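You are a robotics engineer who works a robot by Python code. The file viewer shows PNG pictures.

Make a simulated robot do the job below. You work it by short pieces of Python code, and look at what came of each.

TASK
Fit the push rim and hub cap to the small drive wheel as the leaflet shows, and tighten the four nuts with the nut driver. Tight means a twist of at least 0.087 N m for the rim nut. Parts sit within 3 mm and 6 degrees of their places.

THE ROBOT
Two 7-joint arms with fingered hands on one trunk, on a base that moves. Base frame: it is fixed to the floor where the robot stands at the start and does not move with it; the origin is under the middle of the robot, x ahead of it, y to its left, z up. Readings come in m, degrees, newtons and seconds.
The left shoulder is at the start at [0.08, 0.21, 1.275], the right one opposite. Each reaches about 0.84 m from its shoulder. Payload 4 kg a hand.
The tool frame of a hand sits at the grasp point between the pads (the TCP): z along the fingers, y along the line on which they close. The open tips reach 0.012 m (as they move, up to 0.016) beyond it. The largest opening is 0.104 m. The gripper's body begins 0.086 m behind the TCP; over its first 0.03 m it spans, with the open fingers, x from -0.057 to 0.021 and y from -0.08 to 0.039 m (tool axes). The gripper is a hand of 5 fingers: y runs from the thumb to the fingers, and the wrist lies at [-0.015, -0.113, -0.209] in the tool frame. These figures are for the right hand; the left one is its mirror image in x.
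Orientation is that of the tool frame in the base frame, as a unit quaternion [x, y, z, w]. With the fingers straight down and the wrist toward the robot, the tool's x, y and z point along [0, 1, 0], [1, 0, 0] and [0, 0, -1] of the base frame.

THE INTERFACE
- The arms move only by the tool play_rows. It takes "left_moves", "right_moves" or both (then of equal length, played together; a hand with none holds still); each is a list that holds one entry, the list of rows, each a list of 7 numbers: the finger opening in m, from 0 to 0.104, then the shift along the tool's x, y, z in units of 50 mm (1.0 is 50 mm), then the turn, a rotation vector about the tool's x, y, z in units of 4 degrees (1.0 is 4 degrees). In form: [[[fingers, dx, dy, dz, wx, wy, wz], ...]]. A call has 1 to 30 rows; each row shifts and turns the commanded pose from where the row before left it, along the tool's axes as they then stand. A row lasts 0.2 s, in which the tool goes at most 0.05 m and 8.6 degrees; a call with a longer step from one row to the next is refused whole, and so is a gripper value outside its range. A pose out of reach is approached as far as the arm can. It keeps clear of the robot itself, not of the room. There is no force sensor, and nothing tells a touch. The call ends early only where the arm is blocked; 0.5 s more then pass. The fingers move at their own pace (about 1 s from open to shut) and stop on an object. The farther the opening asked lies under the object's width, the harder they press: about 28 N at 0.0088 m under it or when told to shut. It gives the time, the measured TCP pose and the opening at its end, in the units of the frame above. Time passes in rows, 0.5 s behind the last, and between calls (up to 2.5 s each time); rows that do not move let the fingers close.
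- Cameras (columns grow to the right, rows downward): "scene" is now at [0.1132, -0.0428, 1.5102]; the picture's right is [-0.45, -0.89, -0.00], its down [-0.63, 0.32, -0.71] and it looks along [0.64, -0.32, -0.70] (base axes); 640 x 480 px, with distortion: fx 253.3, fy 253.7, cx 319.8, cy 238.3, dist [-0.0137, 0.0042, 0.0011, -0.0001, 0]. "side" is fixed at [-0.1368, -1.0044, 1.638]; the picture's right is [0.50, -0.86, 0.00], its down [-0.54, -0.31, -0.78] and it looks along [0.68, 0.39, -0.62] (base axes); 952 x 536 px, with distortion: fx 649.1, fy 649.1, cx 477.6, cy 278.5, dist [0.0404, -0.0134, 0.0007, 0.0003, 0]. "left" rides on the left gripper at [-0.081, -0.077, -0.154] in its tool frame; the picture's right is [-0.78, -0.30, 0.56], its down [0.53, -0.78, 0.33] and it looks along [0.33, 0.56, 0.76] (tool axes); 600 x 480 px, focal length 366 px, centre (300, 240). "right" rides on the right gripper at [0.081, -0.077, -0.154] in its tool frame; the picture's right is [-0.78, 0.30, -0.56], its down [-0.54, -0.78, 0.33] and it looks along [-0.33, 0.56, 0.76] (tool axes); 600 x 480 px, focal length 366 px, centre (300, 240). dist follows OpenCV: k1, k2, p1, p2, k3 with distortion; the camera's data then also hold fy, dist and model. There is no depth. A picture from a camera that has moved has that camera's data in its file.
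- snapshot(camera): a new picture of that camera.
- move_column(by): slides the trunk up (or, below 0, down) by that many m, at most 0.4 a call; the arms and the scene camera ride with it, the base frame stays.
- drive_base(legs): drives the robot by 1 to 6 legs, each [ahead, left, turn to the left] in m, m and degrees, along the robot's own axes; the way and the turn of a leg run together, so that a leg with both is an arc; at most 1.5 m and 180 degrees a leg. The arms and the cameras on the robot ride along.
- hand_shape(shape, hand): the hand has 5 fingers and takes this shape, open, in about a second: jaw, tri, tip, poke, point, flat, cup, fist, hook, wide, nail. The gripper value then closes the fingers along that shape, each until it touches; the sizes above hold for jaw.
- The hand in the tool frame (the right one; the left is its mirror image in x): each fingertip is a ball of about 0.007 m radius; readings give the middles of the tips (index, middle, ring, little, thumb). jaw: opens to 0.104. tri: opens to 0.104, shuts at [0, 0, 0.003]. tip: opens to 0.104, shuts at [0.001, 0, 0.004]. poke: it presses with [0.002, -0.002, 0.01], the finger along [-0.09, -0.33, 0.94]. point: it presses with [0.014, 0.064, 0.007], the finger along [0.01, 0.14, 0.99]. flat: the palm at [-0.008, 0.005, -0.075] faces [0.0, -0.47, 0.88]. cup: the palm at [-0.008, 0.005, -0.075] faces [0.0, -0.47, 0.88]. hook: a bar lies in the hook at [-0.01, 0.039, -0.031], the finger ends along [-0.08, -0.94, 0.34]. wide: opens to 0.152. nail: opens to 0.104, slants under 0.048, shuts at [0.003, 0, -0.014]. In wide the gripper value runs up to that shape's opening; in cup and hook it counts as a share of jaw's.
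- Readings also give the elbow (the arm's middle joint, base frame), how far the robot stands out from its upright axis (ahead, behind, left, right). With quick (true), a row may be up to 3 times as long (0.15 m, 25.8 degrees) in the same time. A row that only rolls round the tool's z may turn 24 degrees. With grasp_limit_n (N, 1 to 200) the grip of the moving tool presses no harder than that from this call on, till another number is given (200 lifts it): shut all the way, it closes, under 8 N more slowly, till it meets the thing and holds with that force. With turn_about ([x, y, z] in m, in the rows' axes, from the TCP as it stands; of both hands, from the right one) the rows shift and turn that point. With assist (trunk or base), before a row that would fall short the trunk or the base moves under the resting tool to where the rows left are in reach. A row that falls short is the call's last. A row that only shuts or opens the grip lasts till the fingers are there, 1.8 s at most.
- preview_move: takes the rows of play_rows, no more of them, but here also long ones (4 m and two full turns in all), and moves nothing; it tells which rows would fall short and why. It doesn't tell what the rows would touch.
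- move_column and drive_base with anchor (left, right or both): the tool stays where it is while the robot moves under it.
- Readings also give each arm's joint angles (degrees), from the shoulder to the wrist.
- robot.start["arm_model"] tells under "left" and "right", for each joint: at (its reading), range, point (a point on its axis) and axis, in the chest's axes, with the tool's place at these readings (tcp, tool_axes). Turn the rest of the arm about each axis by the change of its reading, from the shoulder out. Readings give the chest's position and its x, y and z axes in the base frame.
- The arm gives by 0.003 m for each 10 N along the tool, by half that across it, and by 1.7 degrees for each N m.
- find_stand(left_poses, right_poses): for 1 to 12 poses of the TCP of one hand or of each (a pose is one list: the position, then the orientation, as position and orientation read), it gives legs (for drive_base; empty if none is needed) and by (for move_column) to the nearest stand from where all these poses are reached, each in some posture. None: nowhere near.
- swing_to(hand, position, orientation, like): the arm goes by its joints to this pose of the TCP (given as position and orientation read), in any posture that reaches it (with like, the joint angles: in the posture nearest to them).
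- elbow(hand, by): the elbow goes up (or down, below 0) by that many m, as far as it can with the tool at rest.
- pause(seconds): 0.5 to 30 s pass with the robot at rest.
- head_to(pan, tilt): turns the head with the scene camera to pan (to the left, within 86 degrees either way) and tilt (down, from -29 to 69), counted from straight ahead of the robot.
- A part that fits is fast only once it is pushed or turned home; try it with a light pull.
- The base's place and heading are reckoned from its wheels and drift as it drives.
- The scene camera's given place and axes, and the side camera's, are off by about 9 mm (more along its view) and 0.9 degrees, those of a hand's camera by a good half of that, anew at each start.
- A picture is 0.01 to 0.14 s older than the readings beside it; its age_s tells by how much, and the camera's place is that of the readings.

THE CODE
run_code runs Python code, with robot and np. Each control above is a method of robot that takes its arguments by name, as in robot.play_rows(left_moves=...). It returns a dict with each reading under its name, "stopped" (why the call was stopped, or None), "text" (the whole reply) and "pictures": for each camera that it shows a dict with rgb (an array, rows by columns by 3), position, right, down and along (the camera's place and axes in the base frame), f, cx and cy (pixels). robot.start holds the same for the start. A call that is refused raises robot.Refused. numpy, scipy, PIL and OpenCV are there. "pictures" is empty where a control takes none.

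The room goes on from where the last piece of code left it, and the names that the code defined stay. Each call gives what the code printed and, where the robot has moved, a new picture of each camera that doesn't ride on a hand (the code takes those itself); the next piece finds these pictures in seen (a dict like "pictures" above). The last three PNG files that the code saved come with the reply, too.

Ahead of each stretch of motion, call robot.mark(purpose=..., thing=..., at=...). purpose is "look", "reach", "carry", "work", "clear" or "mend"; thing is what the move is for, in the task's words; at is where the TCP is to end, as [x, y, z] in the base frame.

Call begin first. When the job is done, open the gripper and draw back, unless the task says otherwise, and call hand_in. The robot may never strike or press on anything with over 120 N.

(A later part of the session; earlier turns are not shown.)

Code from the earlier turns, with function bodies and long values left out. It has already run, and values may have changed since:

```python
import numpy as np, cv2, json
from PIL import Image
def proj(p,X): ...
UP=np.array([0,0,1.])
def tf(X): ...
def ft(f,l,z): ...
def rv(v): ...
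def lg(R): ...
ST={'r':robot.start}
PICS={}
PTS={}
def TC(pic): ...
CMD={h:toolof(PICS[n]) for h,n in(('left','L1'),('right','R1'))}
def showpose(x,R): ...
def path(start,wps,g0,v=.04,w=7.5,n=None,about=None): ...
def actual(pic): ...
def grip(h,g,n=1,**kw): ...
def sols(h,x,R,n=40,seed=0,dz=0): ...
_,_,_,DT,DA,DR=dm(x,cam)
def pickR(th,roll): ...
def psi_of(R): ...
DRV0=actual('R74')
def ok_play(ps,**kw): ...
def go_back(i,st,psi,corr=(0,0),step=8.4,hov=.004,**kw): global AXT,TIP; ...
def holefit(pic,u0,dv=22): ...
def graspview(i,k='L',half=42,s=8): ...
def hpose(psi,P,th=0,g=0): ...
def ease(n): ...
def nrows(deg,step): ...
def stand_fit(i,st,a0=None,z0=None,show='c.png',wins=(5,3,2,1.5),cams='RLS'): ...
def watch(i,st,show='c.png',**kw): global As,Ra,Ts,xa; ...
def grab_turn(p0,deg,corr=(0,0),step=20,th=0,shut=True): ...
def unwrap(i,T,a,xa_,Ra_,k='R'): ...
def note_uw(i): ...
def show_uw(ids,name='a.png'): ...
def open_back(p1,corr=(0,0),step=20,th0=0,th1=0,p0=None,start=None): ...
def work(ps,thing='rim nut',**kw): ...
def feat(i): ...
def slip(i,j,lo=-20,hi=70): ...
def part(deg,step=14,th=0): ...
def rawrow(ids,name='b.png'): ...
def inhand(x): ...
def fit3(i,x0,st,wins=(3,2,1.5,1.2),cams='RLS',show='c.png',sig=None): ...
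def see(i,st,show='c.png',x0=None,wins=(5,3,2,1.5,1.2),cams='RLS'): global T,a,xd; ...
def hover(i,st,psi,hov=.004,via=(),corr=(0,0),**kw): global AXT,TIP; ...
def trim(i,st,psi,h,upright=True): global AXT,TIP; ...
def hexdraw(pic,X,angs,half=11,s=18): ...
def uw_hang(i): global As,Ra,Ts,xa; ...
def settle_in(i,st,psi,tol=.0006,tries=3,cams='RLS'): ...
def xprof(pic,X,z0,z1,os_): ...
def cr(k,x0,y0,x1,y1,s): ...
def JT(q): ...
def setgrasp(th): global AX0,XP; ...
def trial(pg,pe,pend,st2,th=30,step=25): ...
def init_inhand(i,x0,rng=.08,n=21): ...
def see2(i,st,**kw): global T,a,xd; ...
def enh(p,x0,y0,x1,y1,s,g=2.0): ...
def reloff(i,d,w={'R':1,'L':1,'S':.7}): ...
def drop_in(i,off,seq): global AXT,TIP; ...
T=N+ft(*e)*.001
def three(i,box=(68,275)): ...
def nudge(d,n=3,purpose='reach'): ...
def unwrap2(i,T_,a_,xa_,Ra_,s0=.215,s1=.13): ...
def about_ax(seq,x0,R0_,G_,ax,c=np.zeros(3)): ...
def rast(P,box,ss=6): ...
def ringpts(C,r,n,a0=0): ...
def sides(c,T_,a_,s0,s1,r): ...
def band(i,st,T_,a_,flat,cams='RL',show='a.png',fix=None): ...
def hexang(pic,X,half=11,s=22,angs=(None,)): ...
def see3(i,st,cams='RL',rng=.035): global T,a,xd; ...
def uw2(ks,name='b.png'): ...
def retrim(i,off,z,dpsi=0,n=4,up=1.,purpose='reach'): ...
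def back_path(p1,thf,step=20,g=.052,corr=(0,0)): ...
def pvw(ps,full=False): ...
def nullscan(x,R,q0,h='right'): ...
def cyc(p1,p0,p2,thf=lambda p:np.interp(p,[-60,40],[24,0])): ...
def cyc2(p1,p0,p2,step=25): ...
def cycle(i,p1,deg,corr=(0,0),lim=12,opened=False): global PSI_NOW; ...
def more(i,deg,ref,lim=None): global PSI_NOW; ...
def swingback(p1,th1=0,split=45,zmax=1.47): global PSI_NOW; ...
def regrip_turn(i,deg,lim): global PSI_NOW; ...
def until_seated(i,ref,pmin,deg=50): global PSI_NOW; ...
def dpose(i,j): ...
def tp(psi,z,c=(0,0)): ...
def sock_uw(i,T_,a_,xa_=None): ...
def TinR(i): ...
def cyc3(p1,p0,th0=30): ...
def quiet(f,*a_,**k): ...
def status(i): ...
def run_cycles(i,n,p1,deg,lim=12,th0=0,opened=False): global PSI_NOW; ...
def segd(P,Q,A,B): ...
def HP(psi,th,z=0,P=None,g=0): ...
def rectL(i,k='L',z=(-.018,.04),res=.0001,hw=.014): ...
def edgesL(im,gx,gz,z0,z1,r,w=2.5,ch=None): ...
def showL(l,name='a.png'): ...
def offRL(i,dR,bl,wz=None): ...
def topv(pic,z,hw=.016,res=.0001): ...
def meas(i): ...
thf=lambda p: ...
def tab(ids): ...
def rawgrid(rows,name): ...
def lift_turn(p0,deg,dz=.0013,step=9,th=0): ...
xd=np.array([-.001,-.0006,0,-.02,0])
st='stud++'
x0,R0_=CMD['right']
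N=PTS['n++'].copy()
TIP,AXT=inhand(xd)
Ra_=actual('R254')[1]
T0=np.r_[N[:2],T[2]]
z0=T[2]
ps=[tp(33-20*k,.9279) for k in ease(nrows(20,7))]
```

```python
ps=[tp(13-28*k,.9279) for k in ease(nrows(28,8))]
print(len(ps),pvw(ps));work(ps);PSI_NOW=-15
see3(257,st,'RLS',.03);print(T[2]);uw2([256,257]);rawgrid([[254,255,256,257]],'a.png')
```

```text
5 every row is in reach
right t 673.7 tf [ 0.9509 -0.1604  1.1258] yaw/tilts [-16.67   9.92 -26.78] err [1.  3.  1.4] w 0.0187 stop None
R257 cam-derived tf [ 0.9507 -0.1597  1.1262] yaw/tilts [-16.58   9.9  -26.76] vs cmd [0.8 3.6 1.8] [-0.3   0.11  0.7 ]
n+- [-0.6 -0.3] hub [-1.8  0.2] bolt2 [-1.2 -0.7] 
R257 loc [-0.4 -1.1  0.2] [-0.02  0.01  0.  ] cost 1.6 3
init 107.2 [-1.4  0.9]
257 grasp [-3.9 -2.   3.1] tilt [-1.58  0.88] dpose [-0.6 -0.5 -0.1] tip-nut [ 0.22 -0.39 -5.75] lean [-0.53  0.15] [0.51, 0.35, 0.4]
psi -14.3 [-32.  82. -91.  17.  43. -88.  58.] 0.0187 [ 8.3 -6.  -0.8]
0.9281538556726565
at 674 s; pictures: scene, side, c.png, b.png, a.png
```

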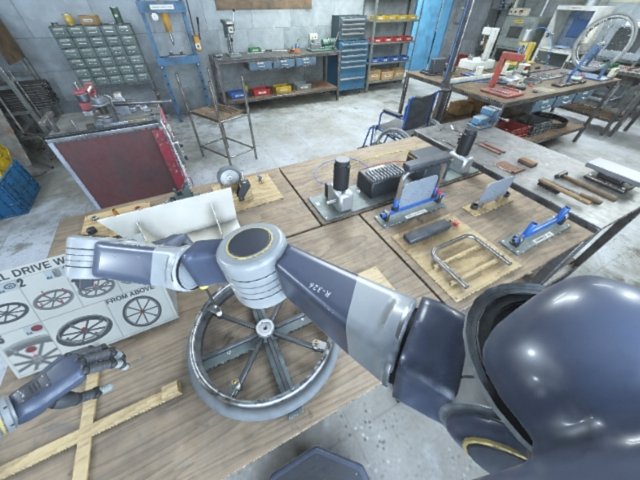

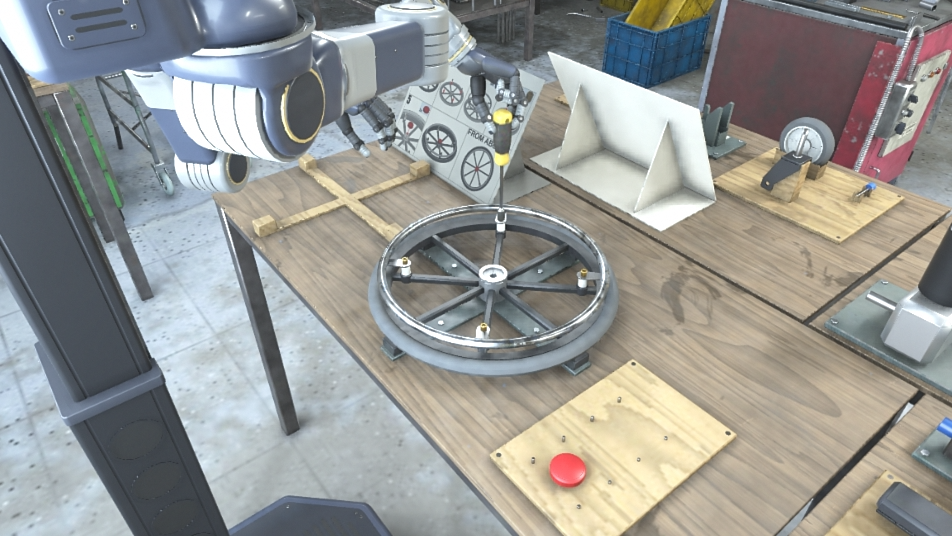

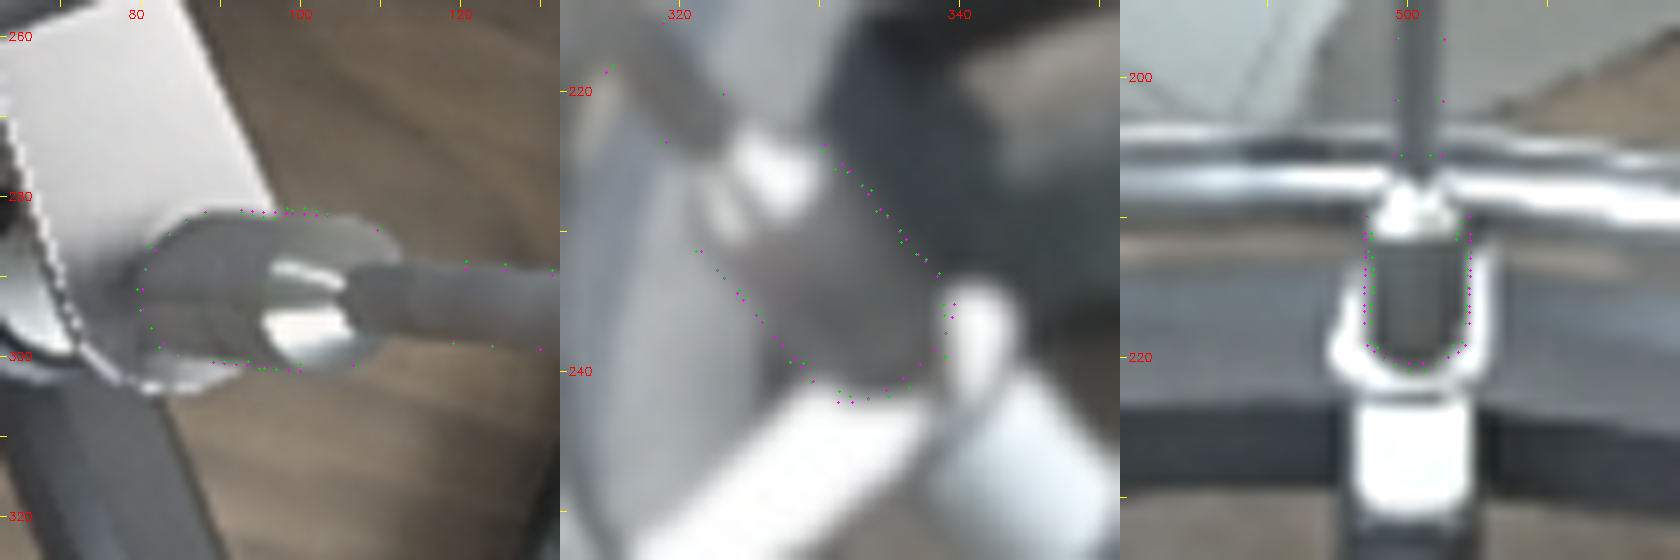

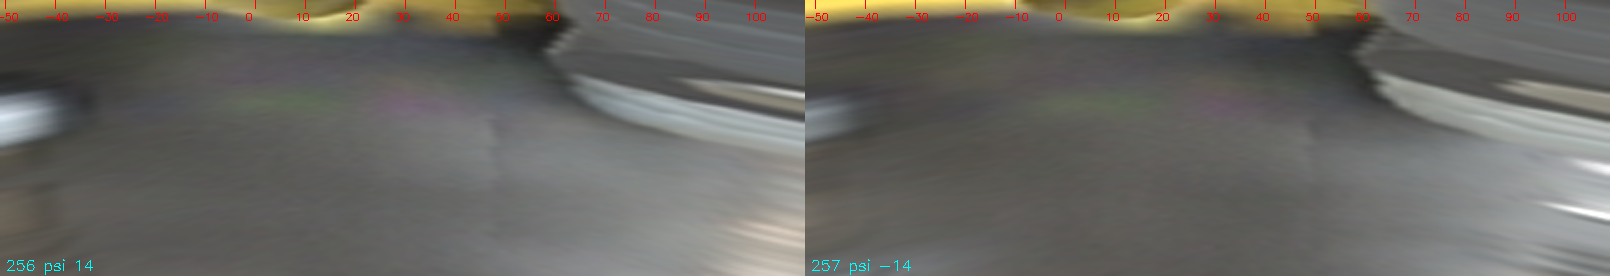

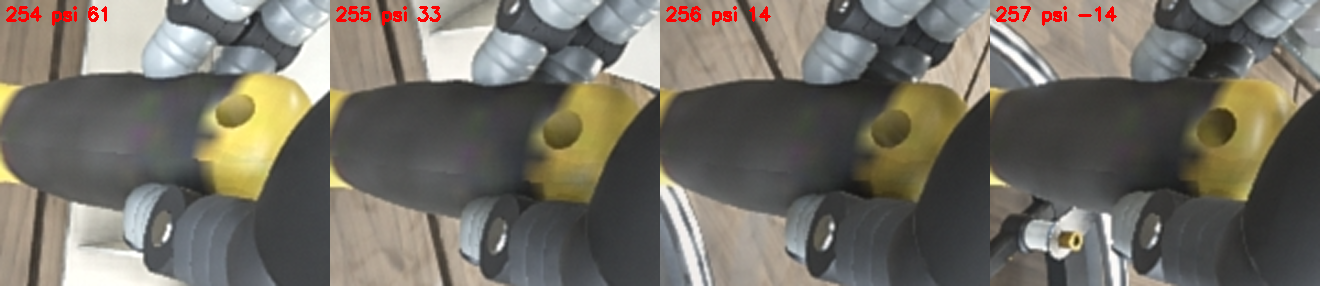

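```python
tab(range(94,104))
Rp=pickR(38,6);print('pick',showpose(DT+DA*.1905,Rp), DRV0 if 'DRV0' in globals() else None)
o=[]
for k in PICS:
    c=TC(k);X=DT+DA*.17;d=(X-c['position'])@c['along']
    if d>.03 and k[0] in'RS' and k[1:].isdigit() and int(k[1:])<100:
        u=proj(c,X)[0]
        if 20<u[0]<c['rgb'].shape[1]-20 and 20<u[1]<c['rgb'].shape[0]-20: o.append((round(float(d/c['f']*1e3),2),k))
print(sorted(o)[:25])
```

```text
94 [ 0.9444 -0.3931  1.1229] psi 109.8 w 0.055 [ 9.3 -9.1 -0.1]
95 [ 0.9484 -0.3923  1.1248] psi -109.8 w 0.0252 [ 9.  -8.7 -0.2]
96 [ 0.9482 -0.3916  1.1241] psi 110.3 w 0.0515 [ 8.6 -9.5  0.1]
97 [ 0.9473 -0.3968  1.1216] psi -110.2 w 0.0257 [ 9.1 -8.9  1.4]
98 [ 0.9456 -0.3911  1.1221] psi 110.2 w 0.051 [ 8.9 -9.3  0.7]
99 [ 0.9481 -0.3925  1.1231] psi -0.0 w 0.0235 [ 9.4 -9.3  0.9]
100 [ 0.9503 -0.3955  1.1216] psi -55.1 w 0.0235 [ 9.4 -8.7  1.3]
101 [ 0.9483 -0.395   1.1228] psi -110.0 w 0.0235 [ 9.4 -8.7 -0.2]
102 [ 0.9491 -0.3927  1.1216] psi 109.7 w 0.051 [ 8.6 -9.2  0. ]
103 [ 0.9479 -0.39    1.1229] psi 35.0 w 0.0207 [10.6 -7.2 -3.1]
pick tf [ 0.6379 -0.8003  0.8661] yaw/tilts [-102.96  -21.37   46.59] (array([ 0.3146, -0.9722,  0.8704]), array([[ 0.612 , -0.4512,  0.6495],
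       [-0.2205, -0.8861, -0.4078],
       [ 0.7595,  0.1063, -0.6417]]))
[(0.53, 'R73'), (0.54, 'R74'), (0.63, 'R75'), (0.63, 'R76'), (0.64, 'R72'), (0.84, 'R3'), (1.15, 'R7'), (1.16, 'R10'), (1.2, 'R9'), (1.25, 'R11'), (1.25, 'R46'), (1.25, 'R8'), (1.3, 'R1'), (1.3, 'R2'), (1.53, 'R55'), (1.62, 'R56'), (1.68, 'R0'), (1.89, 'R97'), (1.91, 'R95'), (1.94, 'R80'), (1.94, 'R84'), (1.96, 'R86'), (1.96, 'R93'), (1.97, 'R89'), (1.97, 'R92')]
at 674 s; pictures: none, as the robot has not moved
```

```python
Image.fromarray(np.vstack([np.hstack([PICS[k]['rgb'] for k in r]) for r in(['R72','R73','R74'],['R75','R76','R3'])])).save('a.png')
Image.fromarray(np.hstack([cv2.resize(PICS[k]['rgb'][200:400,150:400],None,fx=2.5,fy=2.5,interpolation=cv2.INTER_CUBIC) for k in('R73','R74','R76')])).save('b.png')
tab(range(71,79))
```

```text
71 [ 0.7192 -0.1605  1.1081] psi 22.6 w 0.1025 [ 8.1 -9.3  0.1]
72 [ 0.6115 -0.7988  0.9133] psi -96.7 w 0.0663 [ 8.7 -9.2  0.2]
73 [ 0.6353 -0.8012  0.8696] psi -96.4 w 0.0535 [ 8.4 -9.1  0.5]
74 [ 0.6355 -0.801   0.8689] psi -96.4 w 0.0242 [  9.1 -10.1   0.2]
75 [ 0.6338 -0.8008  0.9192] psi -96.4 w 0.0236 [  9.1 -10.1   0.2]
76 [ 0.6338 -0.8008  0.9192] psi -96.4 w 0.0236 [  9.1 -10.1   0.2]
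77 [ 0.9446 -0.3947  1.1484] psi 132.1 w 0.0228 [ 9.1 -7.6  0.2]
78 [ 0.9433 -0.3937  1.1351] psi 133.8 w 0.0228 [ 9.1 -7.6  1.2]
at 674 s; pictures: a.png, b.png
```

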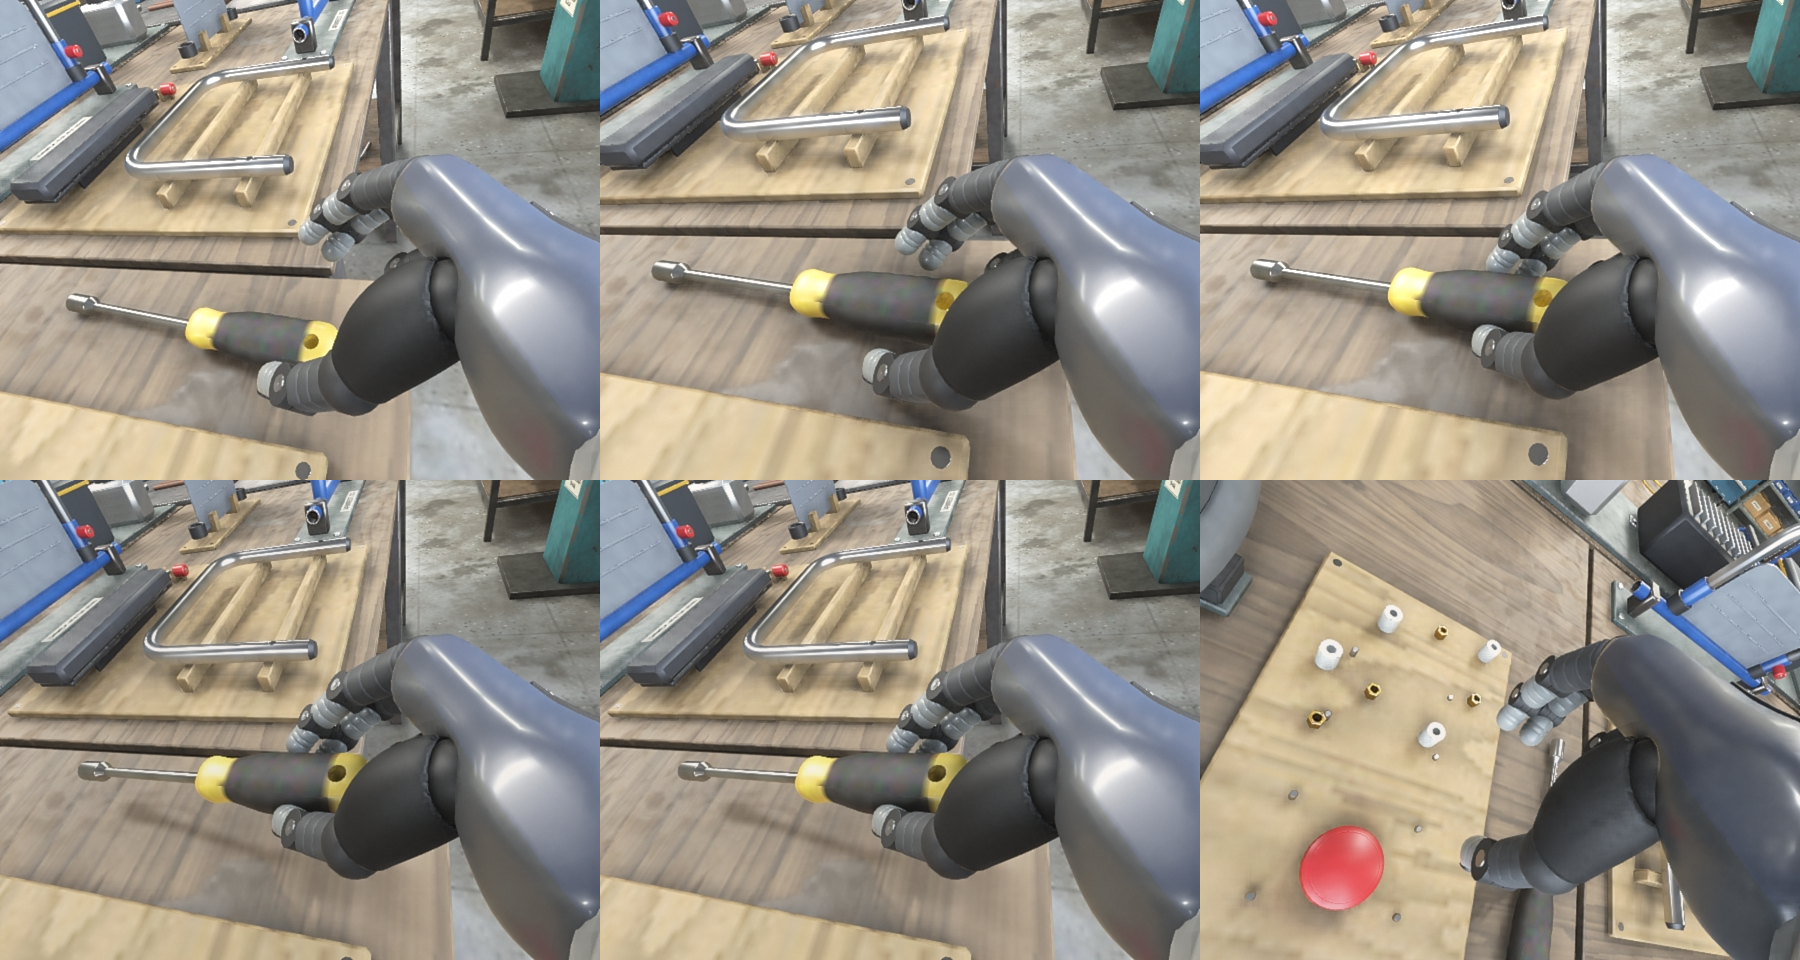

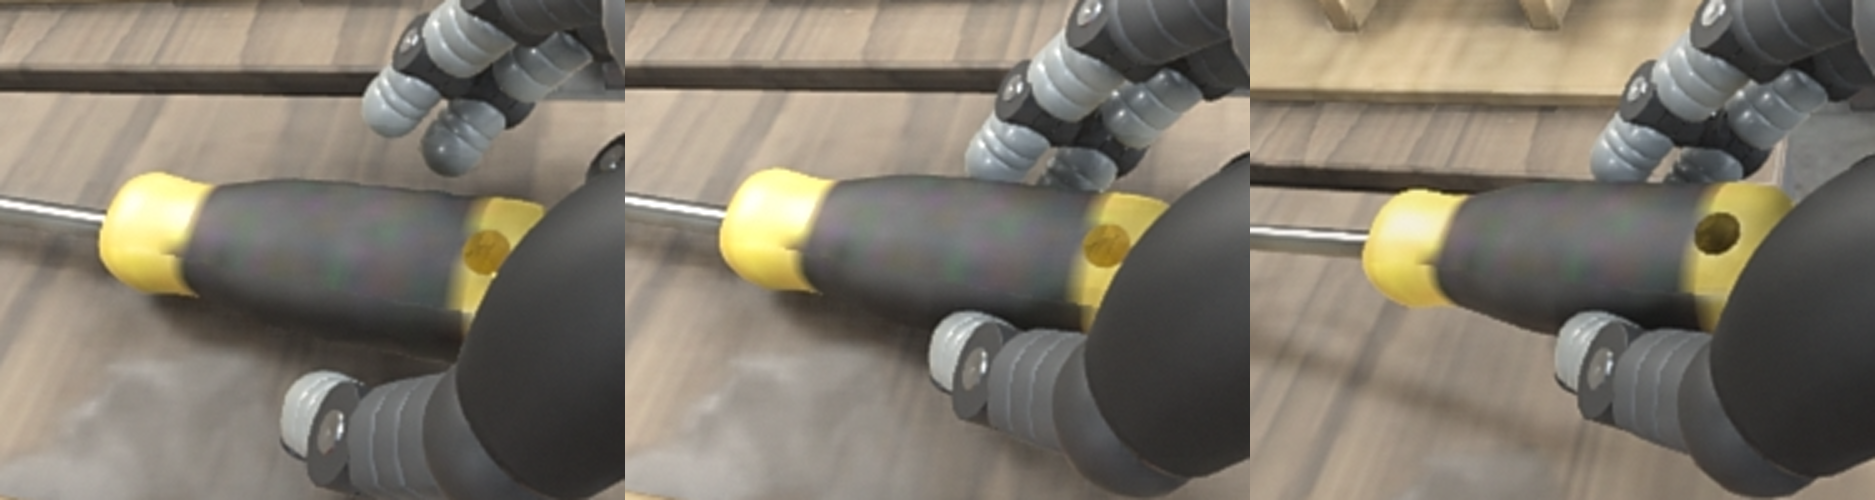

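```python
xa,Ra=actual('R257');CMD['right']=(xa,Ra);As=np.array([0,0,1.]);Ts=np.r_[N[:2],.9267];SG=.197;PSI_NOW=-14.3
ps=[(xa,Ra,.05)]+back_path(98,lambda p:28*np.clip(1-(p+14)/80,0,1),18);print(pvw(ps))
robot.mark(purpose='work',thing='rim nut',at=ps[-1][0].tolist());ok_play(ps,quick=True);PSI_NOW=98
watch(258,st,show=None);note_uw(258);status(258)
assert np.degrees(np.hypot(*As[:2]))<2 and np.linalg.norm(Ra.T@(Ts+As*SG-xa))<.006
work(lift_turn(98,45,dz=.0016,step=11),grasp_limit_n=20);PSI_NOW=53
watch(259,st,show=None);note_uw(259);status(259);show_uw([258,259]);rawgrid([[258,259]],'b.png')
```

```text
every row is in reach
right t 676.9 tf [ 0.9464 -0.1645  1.1228] yaw/tilts [97.53 -0.5   0.11] err [-1.7 -0.4 -0.9] w 0.0509 stop None
R258 cam-derived tf [ 0.9465 -0.1645  1.1232] yaw/tilts [97.36 -0.58  0.18] vs cmd [-1.7 -0.4 -0.5] [ 0.56  0.26 -0.64]

258 foot [-0.  -0.1 -0.2] z 926.5 lean [-0.03 -0.07] dpose [-0.1 -0.9 -1.4] [0.56, 0.37, 0.4] handle in tool [-2.2  0.1 -1.6]
258 turned 1809 psi 97.4 foot z 926.5 lean [-0.  -0.1] handle [-2.2  0.1 -1.6] tips [ 8.7 -9.4 -0.2] w 0.0509 elb [ 0.71 -0.43  1.34] j4 22.4
right t 679.7 tf [ 0.9469 -0.1633  1.1261] yaw/tilts [54.04 -0.06 -0.45] err [-1.9  0.6  1. ] w 0.0182 stop None
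R259 cam-derived tf [ 0.9482 -0.1622  1.1257] yaw/tilts [54.   -0.22 -0.43] vs cmd [-0.5  1.7  0.6] [-0.08 -0.48  1.  ]

259 foot [ 0.  -0.1  1.2] z 927.7 lean [ 0.6  -0.41] dpose [ 0.2 -1.3 -0.2] [0.81, 0.37, 0.42] handle in tool [-3.5 -0.9  0.8]
259 turned 1809 psi 54.0 foot z 927.7 lean [ 0.6 -0.4] handle [-3.5 -0.9  0.8] tips [  9.   -6.9 -10.3] w 0.0182 elb [ 0.7  -0.5   1.34] j4 58.6
at 680 s; pictures: scene, side, a.png, b.png
```

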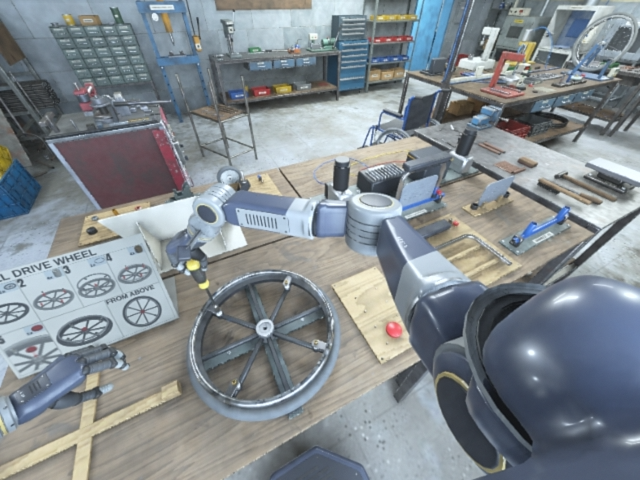

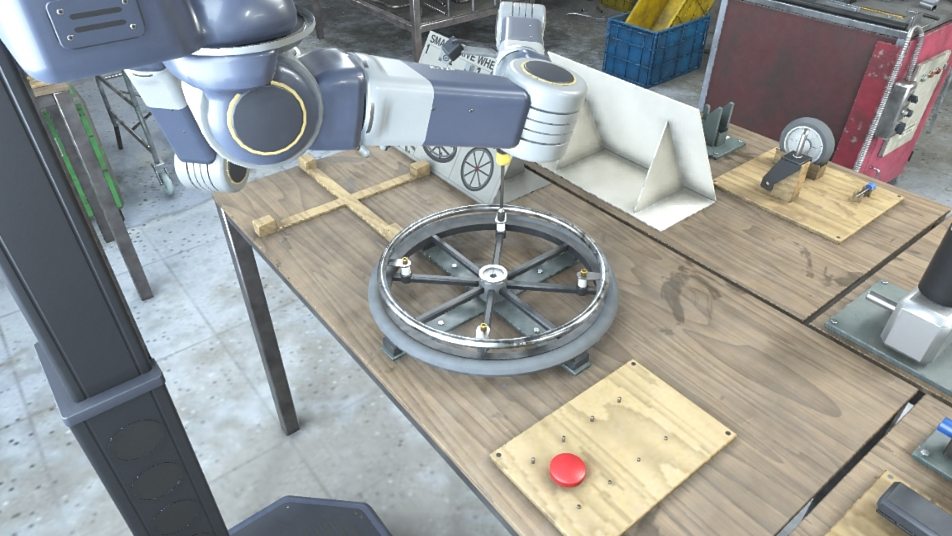

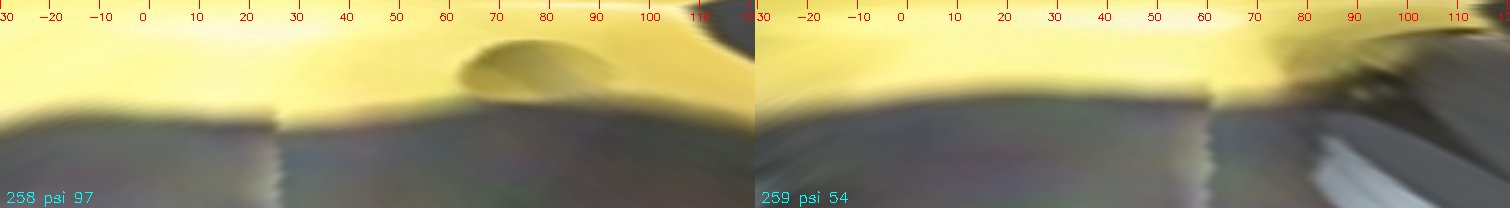

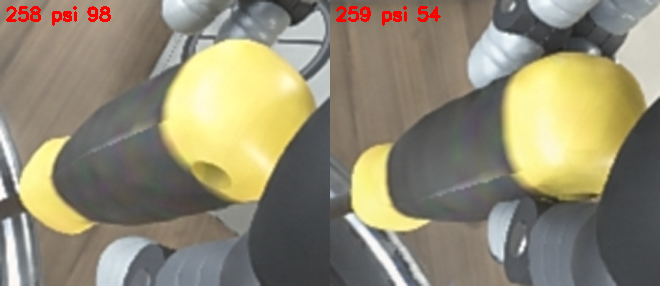

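```python
robot.mark(purpose='work',thing='nut driver',at=CMD['right'][0].tolist())
grip('right',.055)
watch(260,st,show=None);note_uw(260);dpose(259,260);status(260);show_uw([258,260])
CMD['right']=(xa,Ra);PSI_NOW=psi_of(Ra);SG=.190
for p1,th in((160,40),(150,40),(140,40),(160,45),(130,40)):
    ps=back_path(p1,lambda p:th*np.clip((p-PSI_NOW)/50,0,1),17);ps+=[hpose(p1,Ts+UP*(SG+.04),th)]
    print(p1,th,pvw(ps,True)[:400])
    x,R,_=ps[-2];print([(np.round(s[0]),np.round(s[1],2)) for s in sols('right',x,R,10)[:2]])
```

```text
right t 681.3 tf [ 0.9479 -0.1642  1.1256] yaw/tilts [53.11 -0.05 -0.34] err [-0.8 -0.3  0.5] w 0.0548 stop None
R260 cam-derived tf [ 0.9504 -0.1637  1.1261] yaw/tilts [53.07 -0.1  -0.39] vs cmd [1.7 0.2 1. ] [-0.15 -0.37  0.07]

260 foot [-0.2  0.2 -0.9] z 926.8 lean [ 0.13 -0.13] dpose [ 0.5  0.3 -0.3] [0.66, 0.35, 0.5] handle in tool [ 0.6 -2.4  2. ]
meta [ 2.26 -1.49  0.44] [-0.107  0.07  -0.927]
read [ 1.08 -0.88 -0.5 ] [ 0.019  0.113 -0.924]
joints [ 0.   0.2 -0.2  0.2 -0.7  0.   1.6]
twist [-1.    0.   -0.21  0.97 -0.03 -0.07 -0.79] push [0.01 4.73 3.46 0.98 0.25 1.13 0.09]
260 turned 1809 psi 53.1 foot z 926.8 lean [ 0.1 -0.1] handle [ 0.6 -2.4  2. ] tips [ 8.8 -8.7 -0.1] w 0.0548 elb [ 0.7  -0.5   1.34] j4 58.8
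160 40 right hand would fall short: row 8, 9 (row 8: joint 4 at its end (1 is at the shoulder); short by 0.002 m and 4.0 degrees; no clear posture reaches the last pose from here; it does with the base 0.1 m ahead and 0.0 to the left; it does with the tool turned by [-8.0, -9.0, -10.0] degrees about the base axes; with assist the robot looks for a place from which the rows are in reach)
[]
150 40 every row is in reach
[(array([-18.,  81., 112.,  18., 120.,  95.,  13.]), array([ 0.7 , -0.32,  1.37])), (array([ -3.,  72., -48.,  18., -83.,  89.,  29.]), array([ 0.7 , -0.43,  1.3 ]))]
140 40 every row is in reach
[(array([  8.,  72., -74.,  36., -62.,  73.,  42.]), array([ 0.7 , -0.48,  1.31])), (array([   3.,   65.,  -47.,   36.,   93.,  -81., -136.]), array([ 0.68, -0.46,  1.27]))]
160 45 every row is in reach
[]
130 40 every row is in reach
[(array([ 11.,  64., -62.,  49., -80.,  67.,  57.]), array([ 0.67, -0.5 ,  1.27])), (array([   5.,   57.,  -40.,   49.,   81.,  -76., -123.]), array([ 0.66, -0.46,  1.23]))]
at 681 s; pictures: scene, side, a.png
```

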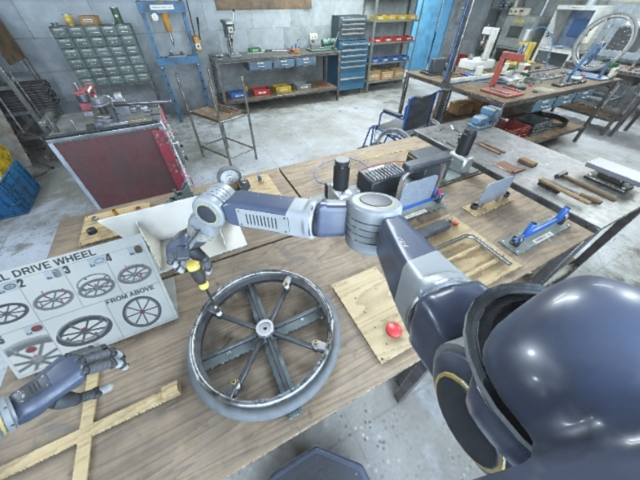

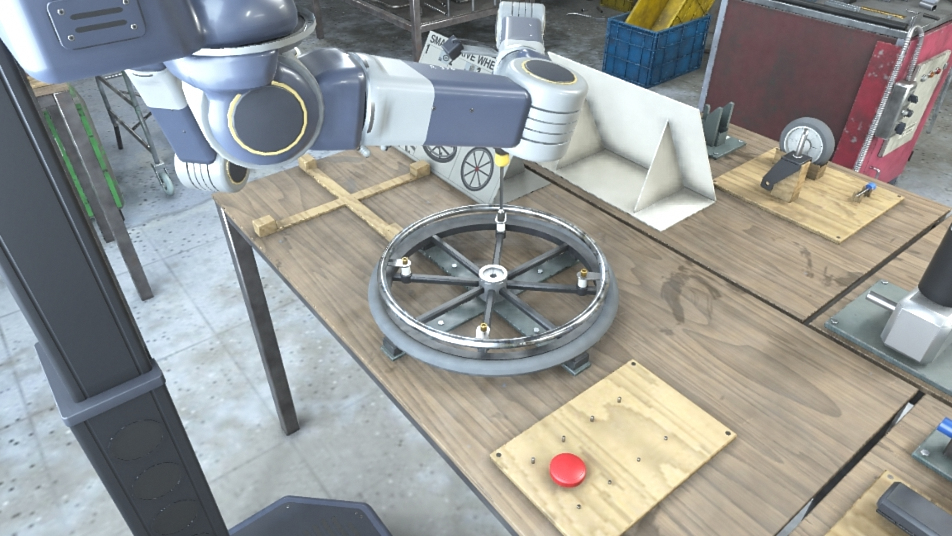

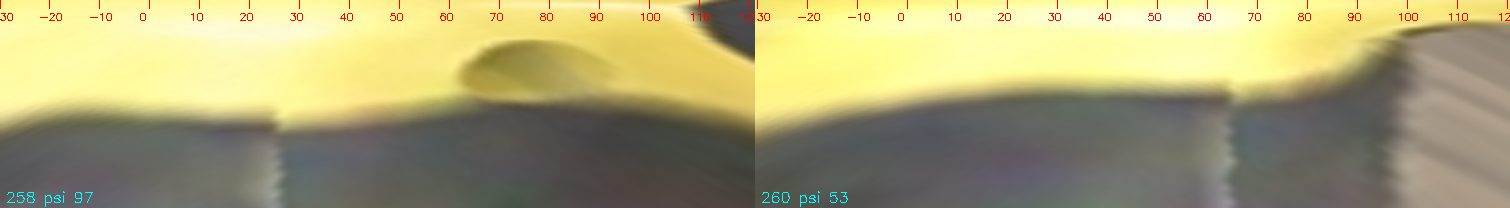

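```python
Rf=pickR(39,2);Pf=DT+DA*.190+UP*.003
x1,R1,_=hpose(150,Ts+UP*(SG+.05),40);print('direct turn',np.degrees(np.linalg.norm(lg(Rf@R1.T))))
def putpath(x1,R1,way):
    P=[x1,ft(.84,-.36,1.17),ft(.74,-.56,1.12),ft(.66,-.74,1.0),Pf+UP*.06]
    if way==0: Rs=[rv(lg(Rf@R1.T)*k)@R1 for k in(0,.25,.55,.88,1)]
    else:
        Rs=[R1,hpose(70,x1,40)[1],hpose(-10,x1,40)[1]];Rs+=[rv(lg(Rf@Rs[-1].T)*.75)@Rs[-1],Rf]
    return [(p,R,0) for p,R in zip(P[1:],Rs[1:])]
pre=back_path(150,lambda p:40*np.clip((p-PSI_NOW)/50,0,1),20)+[(x1,R1,0)]
for way in(0,1):
    ps=path((x1,R1),putpath(x1,R1,way),0,v=.06,w=16);print(way,len(ps),pvw((pre+ps+[(Pf,Rf,0)])[:30],True)[:500])
    ax=np.array([np.sin(np.radians(40)),0,np.cos(np.radians(40))]);print(np.round([tf(x+R@ax*.19) for x,R,_ in ps],2).tolist())
print([(np.round(s[0]),np.round(s[1],2),round(s[2])) for s in sols('right',Pf,Rf,20)], PICS['R74']['read']['right_joint angles'])
```

```text
direct turn 135.1496752494903
0 14 right hand would fall short: row 21, 22, 23 (row 21: joint 1, 3 at its end (1 is at the shoulder); short by 0.021 m and 4.0 degrees; another posture of the arm reaches the last pose; with assist the robot looks for a place from which the rows are in reach)
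[[0.94, -0.2, 0.98], [0.92, -0.27, 0.98], [0.9, -0.34, 0.99], [0.89, -0.41, 1.0], [0.88, -0.48, 1.01], [0.87, -0.54, 1.01], [0.87, -0.6, 1.01], [0.86, -0.65, 1.01], [0.86, -0.7, 1.01], [0.85, -0.74, 1.0], [0.85, -0.77, 0.99], [0.84, -0.8, 0.97], [0.83, -0.81, 0.94], [0.83, -0.82, 0.93]]
1 19 every row is in reach
[[0.94, -0.18, 0.98], [0.92, -0.22, 0.98], [0.89, -0.26, 0.98], [0.87, -0.3, 0.98], [0.85, -0.33, 0.98], [0.83, -0.37, 0.98], [0.81, -0.41, 0.98], [0.79, -0.45, 0.97], [0.77, -0.49, 0.96], [0.76, -0.53, 0.94], [0.74, -0.56, 0.93], [0.76, -0.57, 0.92], [0.78, -0.59, 0.92], [0.8, -0.62, 0.92], [0.82, -0.65, 0.92], [0.83, -0.69, 0.93], [0.84, -0.74, 0.93], [0.83, -0.79, 0.93], [0.83, -0.82, 0.93]]
[(array([ 15.,  -3.,  54.,  65.,  77., -16., -22.]), array([ 0.39, -0.4 ,  1.11]), 63), (array([-26., -19.,  69.,  65.,  22.,  -0.,  59.]), array([ 0.32, -0.46,  1.13]), 47), (array([-26., -19.,  69.,  65., -34.,  -0., 115.]), array([ 0.32, -0.46,  1.13]), 47), (array([ 62.,  -2.,  12.,  65.,  75., -19., -24.]), array([ 0.41, -0.4 ,  1.11]), 45), (array([-16.,  12., 109.,  65.,  65., -30., -34.]), array([ 0.48, -0.39,  1.11]), 38), (array([-38., -30.,  61.,  65.,  99.,  12.,   0.]), array([ 0.28, -0.51,  1.15]), 36), (array([  -3.,   22.,  113.,   65., -124.,   40.,  137.]), array([ 0.53, -0.4 ,  1.13]), 34), (array([ -26.,  -19.,   69.,   65., -136.,    0., -143.]), array([ 0.32, -0.46,  1.13]), 28), (array([ -75.,  -56.,   29.,   65.,  -49.,  -45., -148.]), array([ 0.34, -0.67,  1.26]), 10)] [-29.2, 9.4, 118.4, 64.7, 78.8, -27.9, -45.1]
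at 681 s; pictures: scene, side
```

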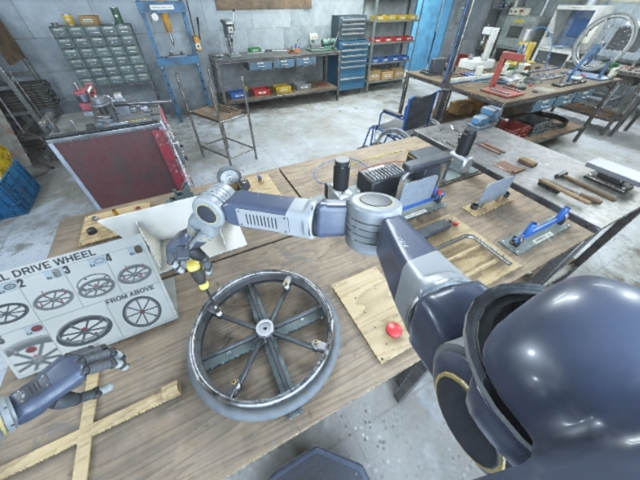

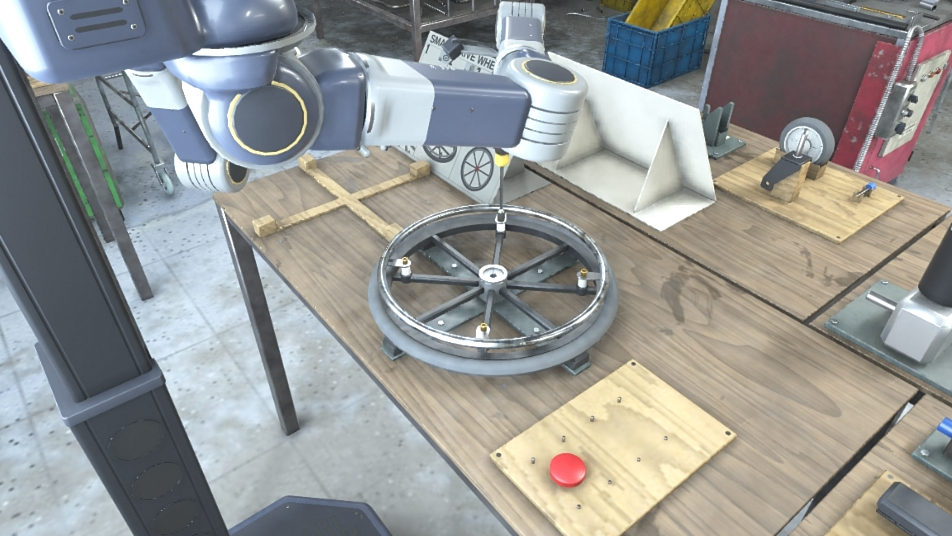

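```python
ps=back_path(150,lambda p:40*np.clip((p-PSI_NOW)/70,0,1),15,g=.054)
robot.mark(purpose='reach',thing='nut driver',at=ps[-1][0].tolist());ok_play(ps,quick=True);PSI_NOW=150
watch(261,st);note_uw(261);status(261);show_uw([260,261]);print(np.round(ST['r']['right_joint angles']))
```

```text
right t 683.7 tf [ 0.9449 -0.1649  1.1167] yaw/tilts [145.25  13.15 -38.37] err [-2.1  0.8  0.4] w 0.0543 stop None
R261 cam-derived tf [ 0.9453 -0.1656  1.1161] yaw/tilts [145.35  13.07 -38.31] vs cmd [-1.7  0.1 -0.3] [ 0.08 -0.13 -0.1 ]

261 foot [-0.1 -0.3 -0.1] z 926.6 lean [-0.02  0.13] dpose [ 1.  -1.4 -0.1] [0.61, 0.39, 0.44] handle in tool [-2.9 -0.7  1.5]
261 turned 1809 psi 149.9 foot z 926.6 lean [-0.   0.1] handle [-2.9 -0.7  1.5] tips [ 8.7 -7.7 -0.1] w 0.0543 elb [ 0.7  -0.45  1.31] j4 21.7
[  -0.   74.  -65.   22.  113.  -86. -150.]
at 684 s; pictures: scene, side, c.png, a.png
```

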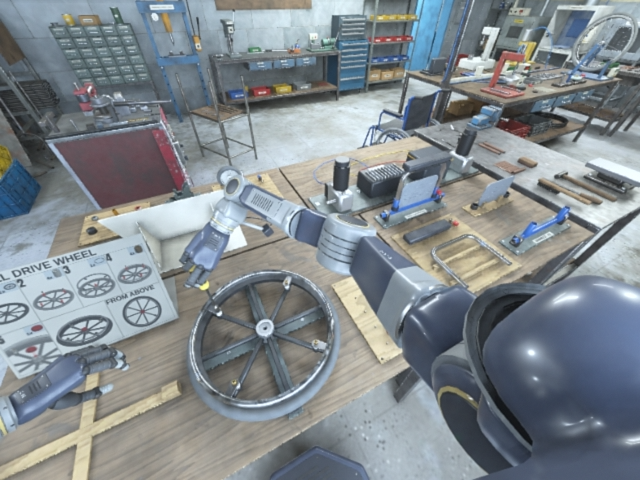

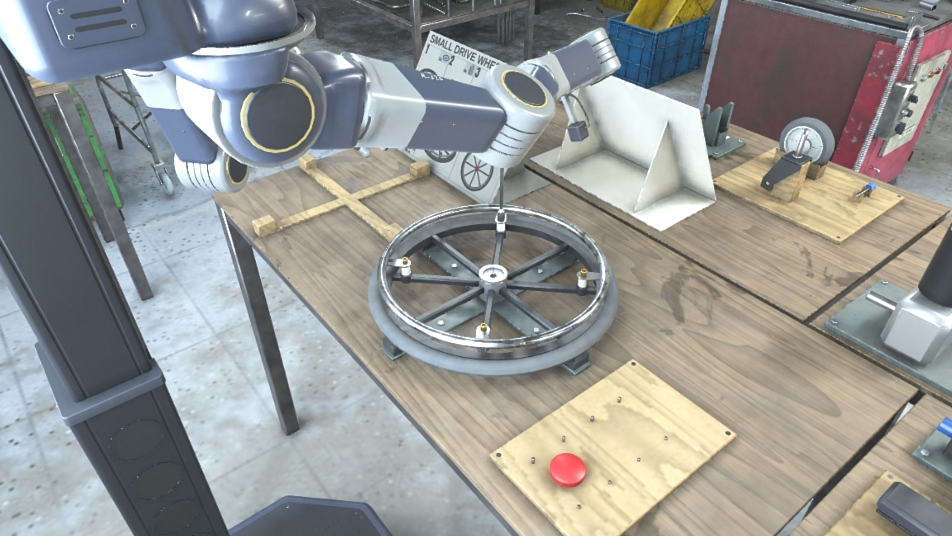

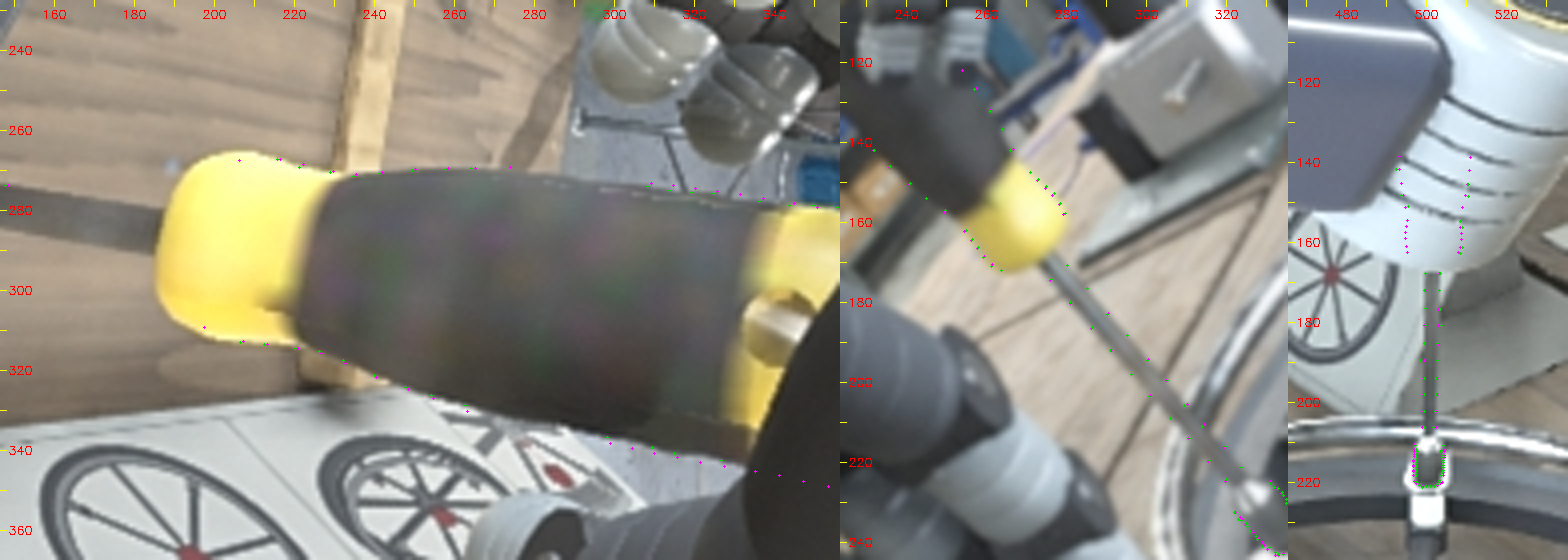

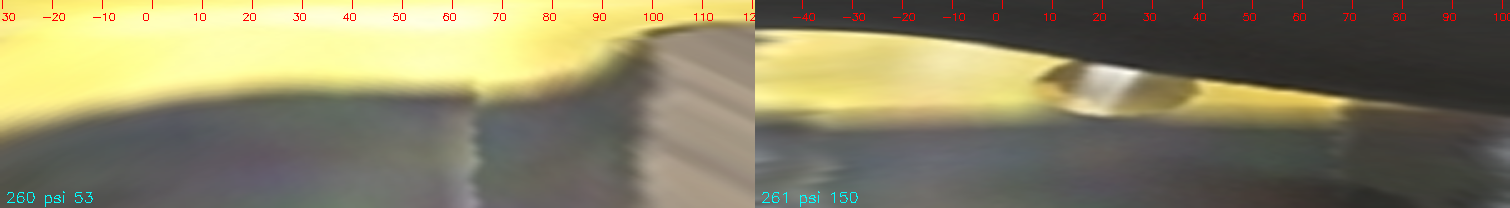

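```python
CMD['right']=(xa,Ra);Pg=Ts+As*SG
ps=[hpose(152,Pg,40,.04),hpose(152,Pg,40,0)]+[hpose(152,Pg+UP*z,40,0) for z in(.005,.014,.030,.048)]
print(pvw(ps))
robot.mark(purpose='carry',thing='nut driver',at=ps[-1][0].tolist());ok_play(ps,grasp_limit_n=24)
setgrasp(40);xd=np.array([-.001,-.0006,0,-.02,0]);see3(262,st,'RLS',.045);uw2([262]);Image.fromarray(PICS['R262']['rgb']).save('a.png')
```

```text
every row is in reach
right t 686.9 tf [ 0.9455 -0.1654  1.1649] yaw/tilts [147.38  12.85 -37.79] err [-1.5  0.5  0.7] w 0.0226 stop None
R262 cam-derived tf [ 0.9447 -0.1652  1.1654] yaw/tilts [147.41  12.82 -37.75] vs cmd [-2.3  0.7  1.2] [-0.24  0.38 -0.17]

init 99.4 [-1.1 -0.5]
262 grasp [-0.1 -0.2  0.5] tilt [-1.32 -0.78] dpose [ 1.7 -0.  -0.5] tip-nut [ 1.38  0.94 40.53] lean [-1.04 -0.44] [0.31, 0.41, 0.3]
psi 151.8 [   0.   79.  -66.   23.  116.  -90. -146.] 0.0226 [10.  -7.8  0.4]
at 687 s; pictures: scene, side, c.png, b.png, a.png
```

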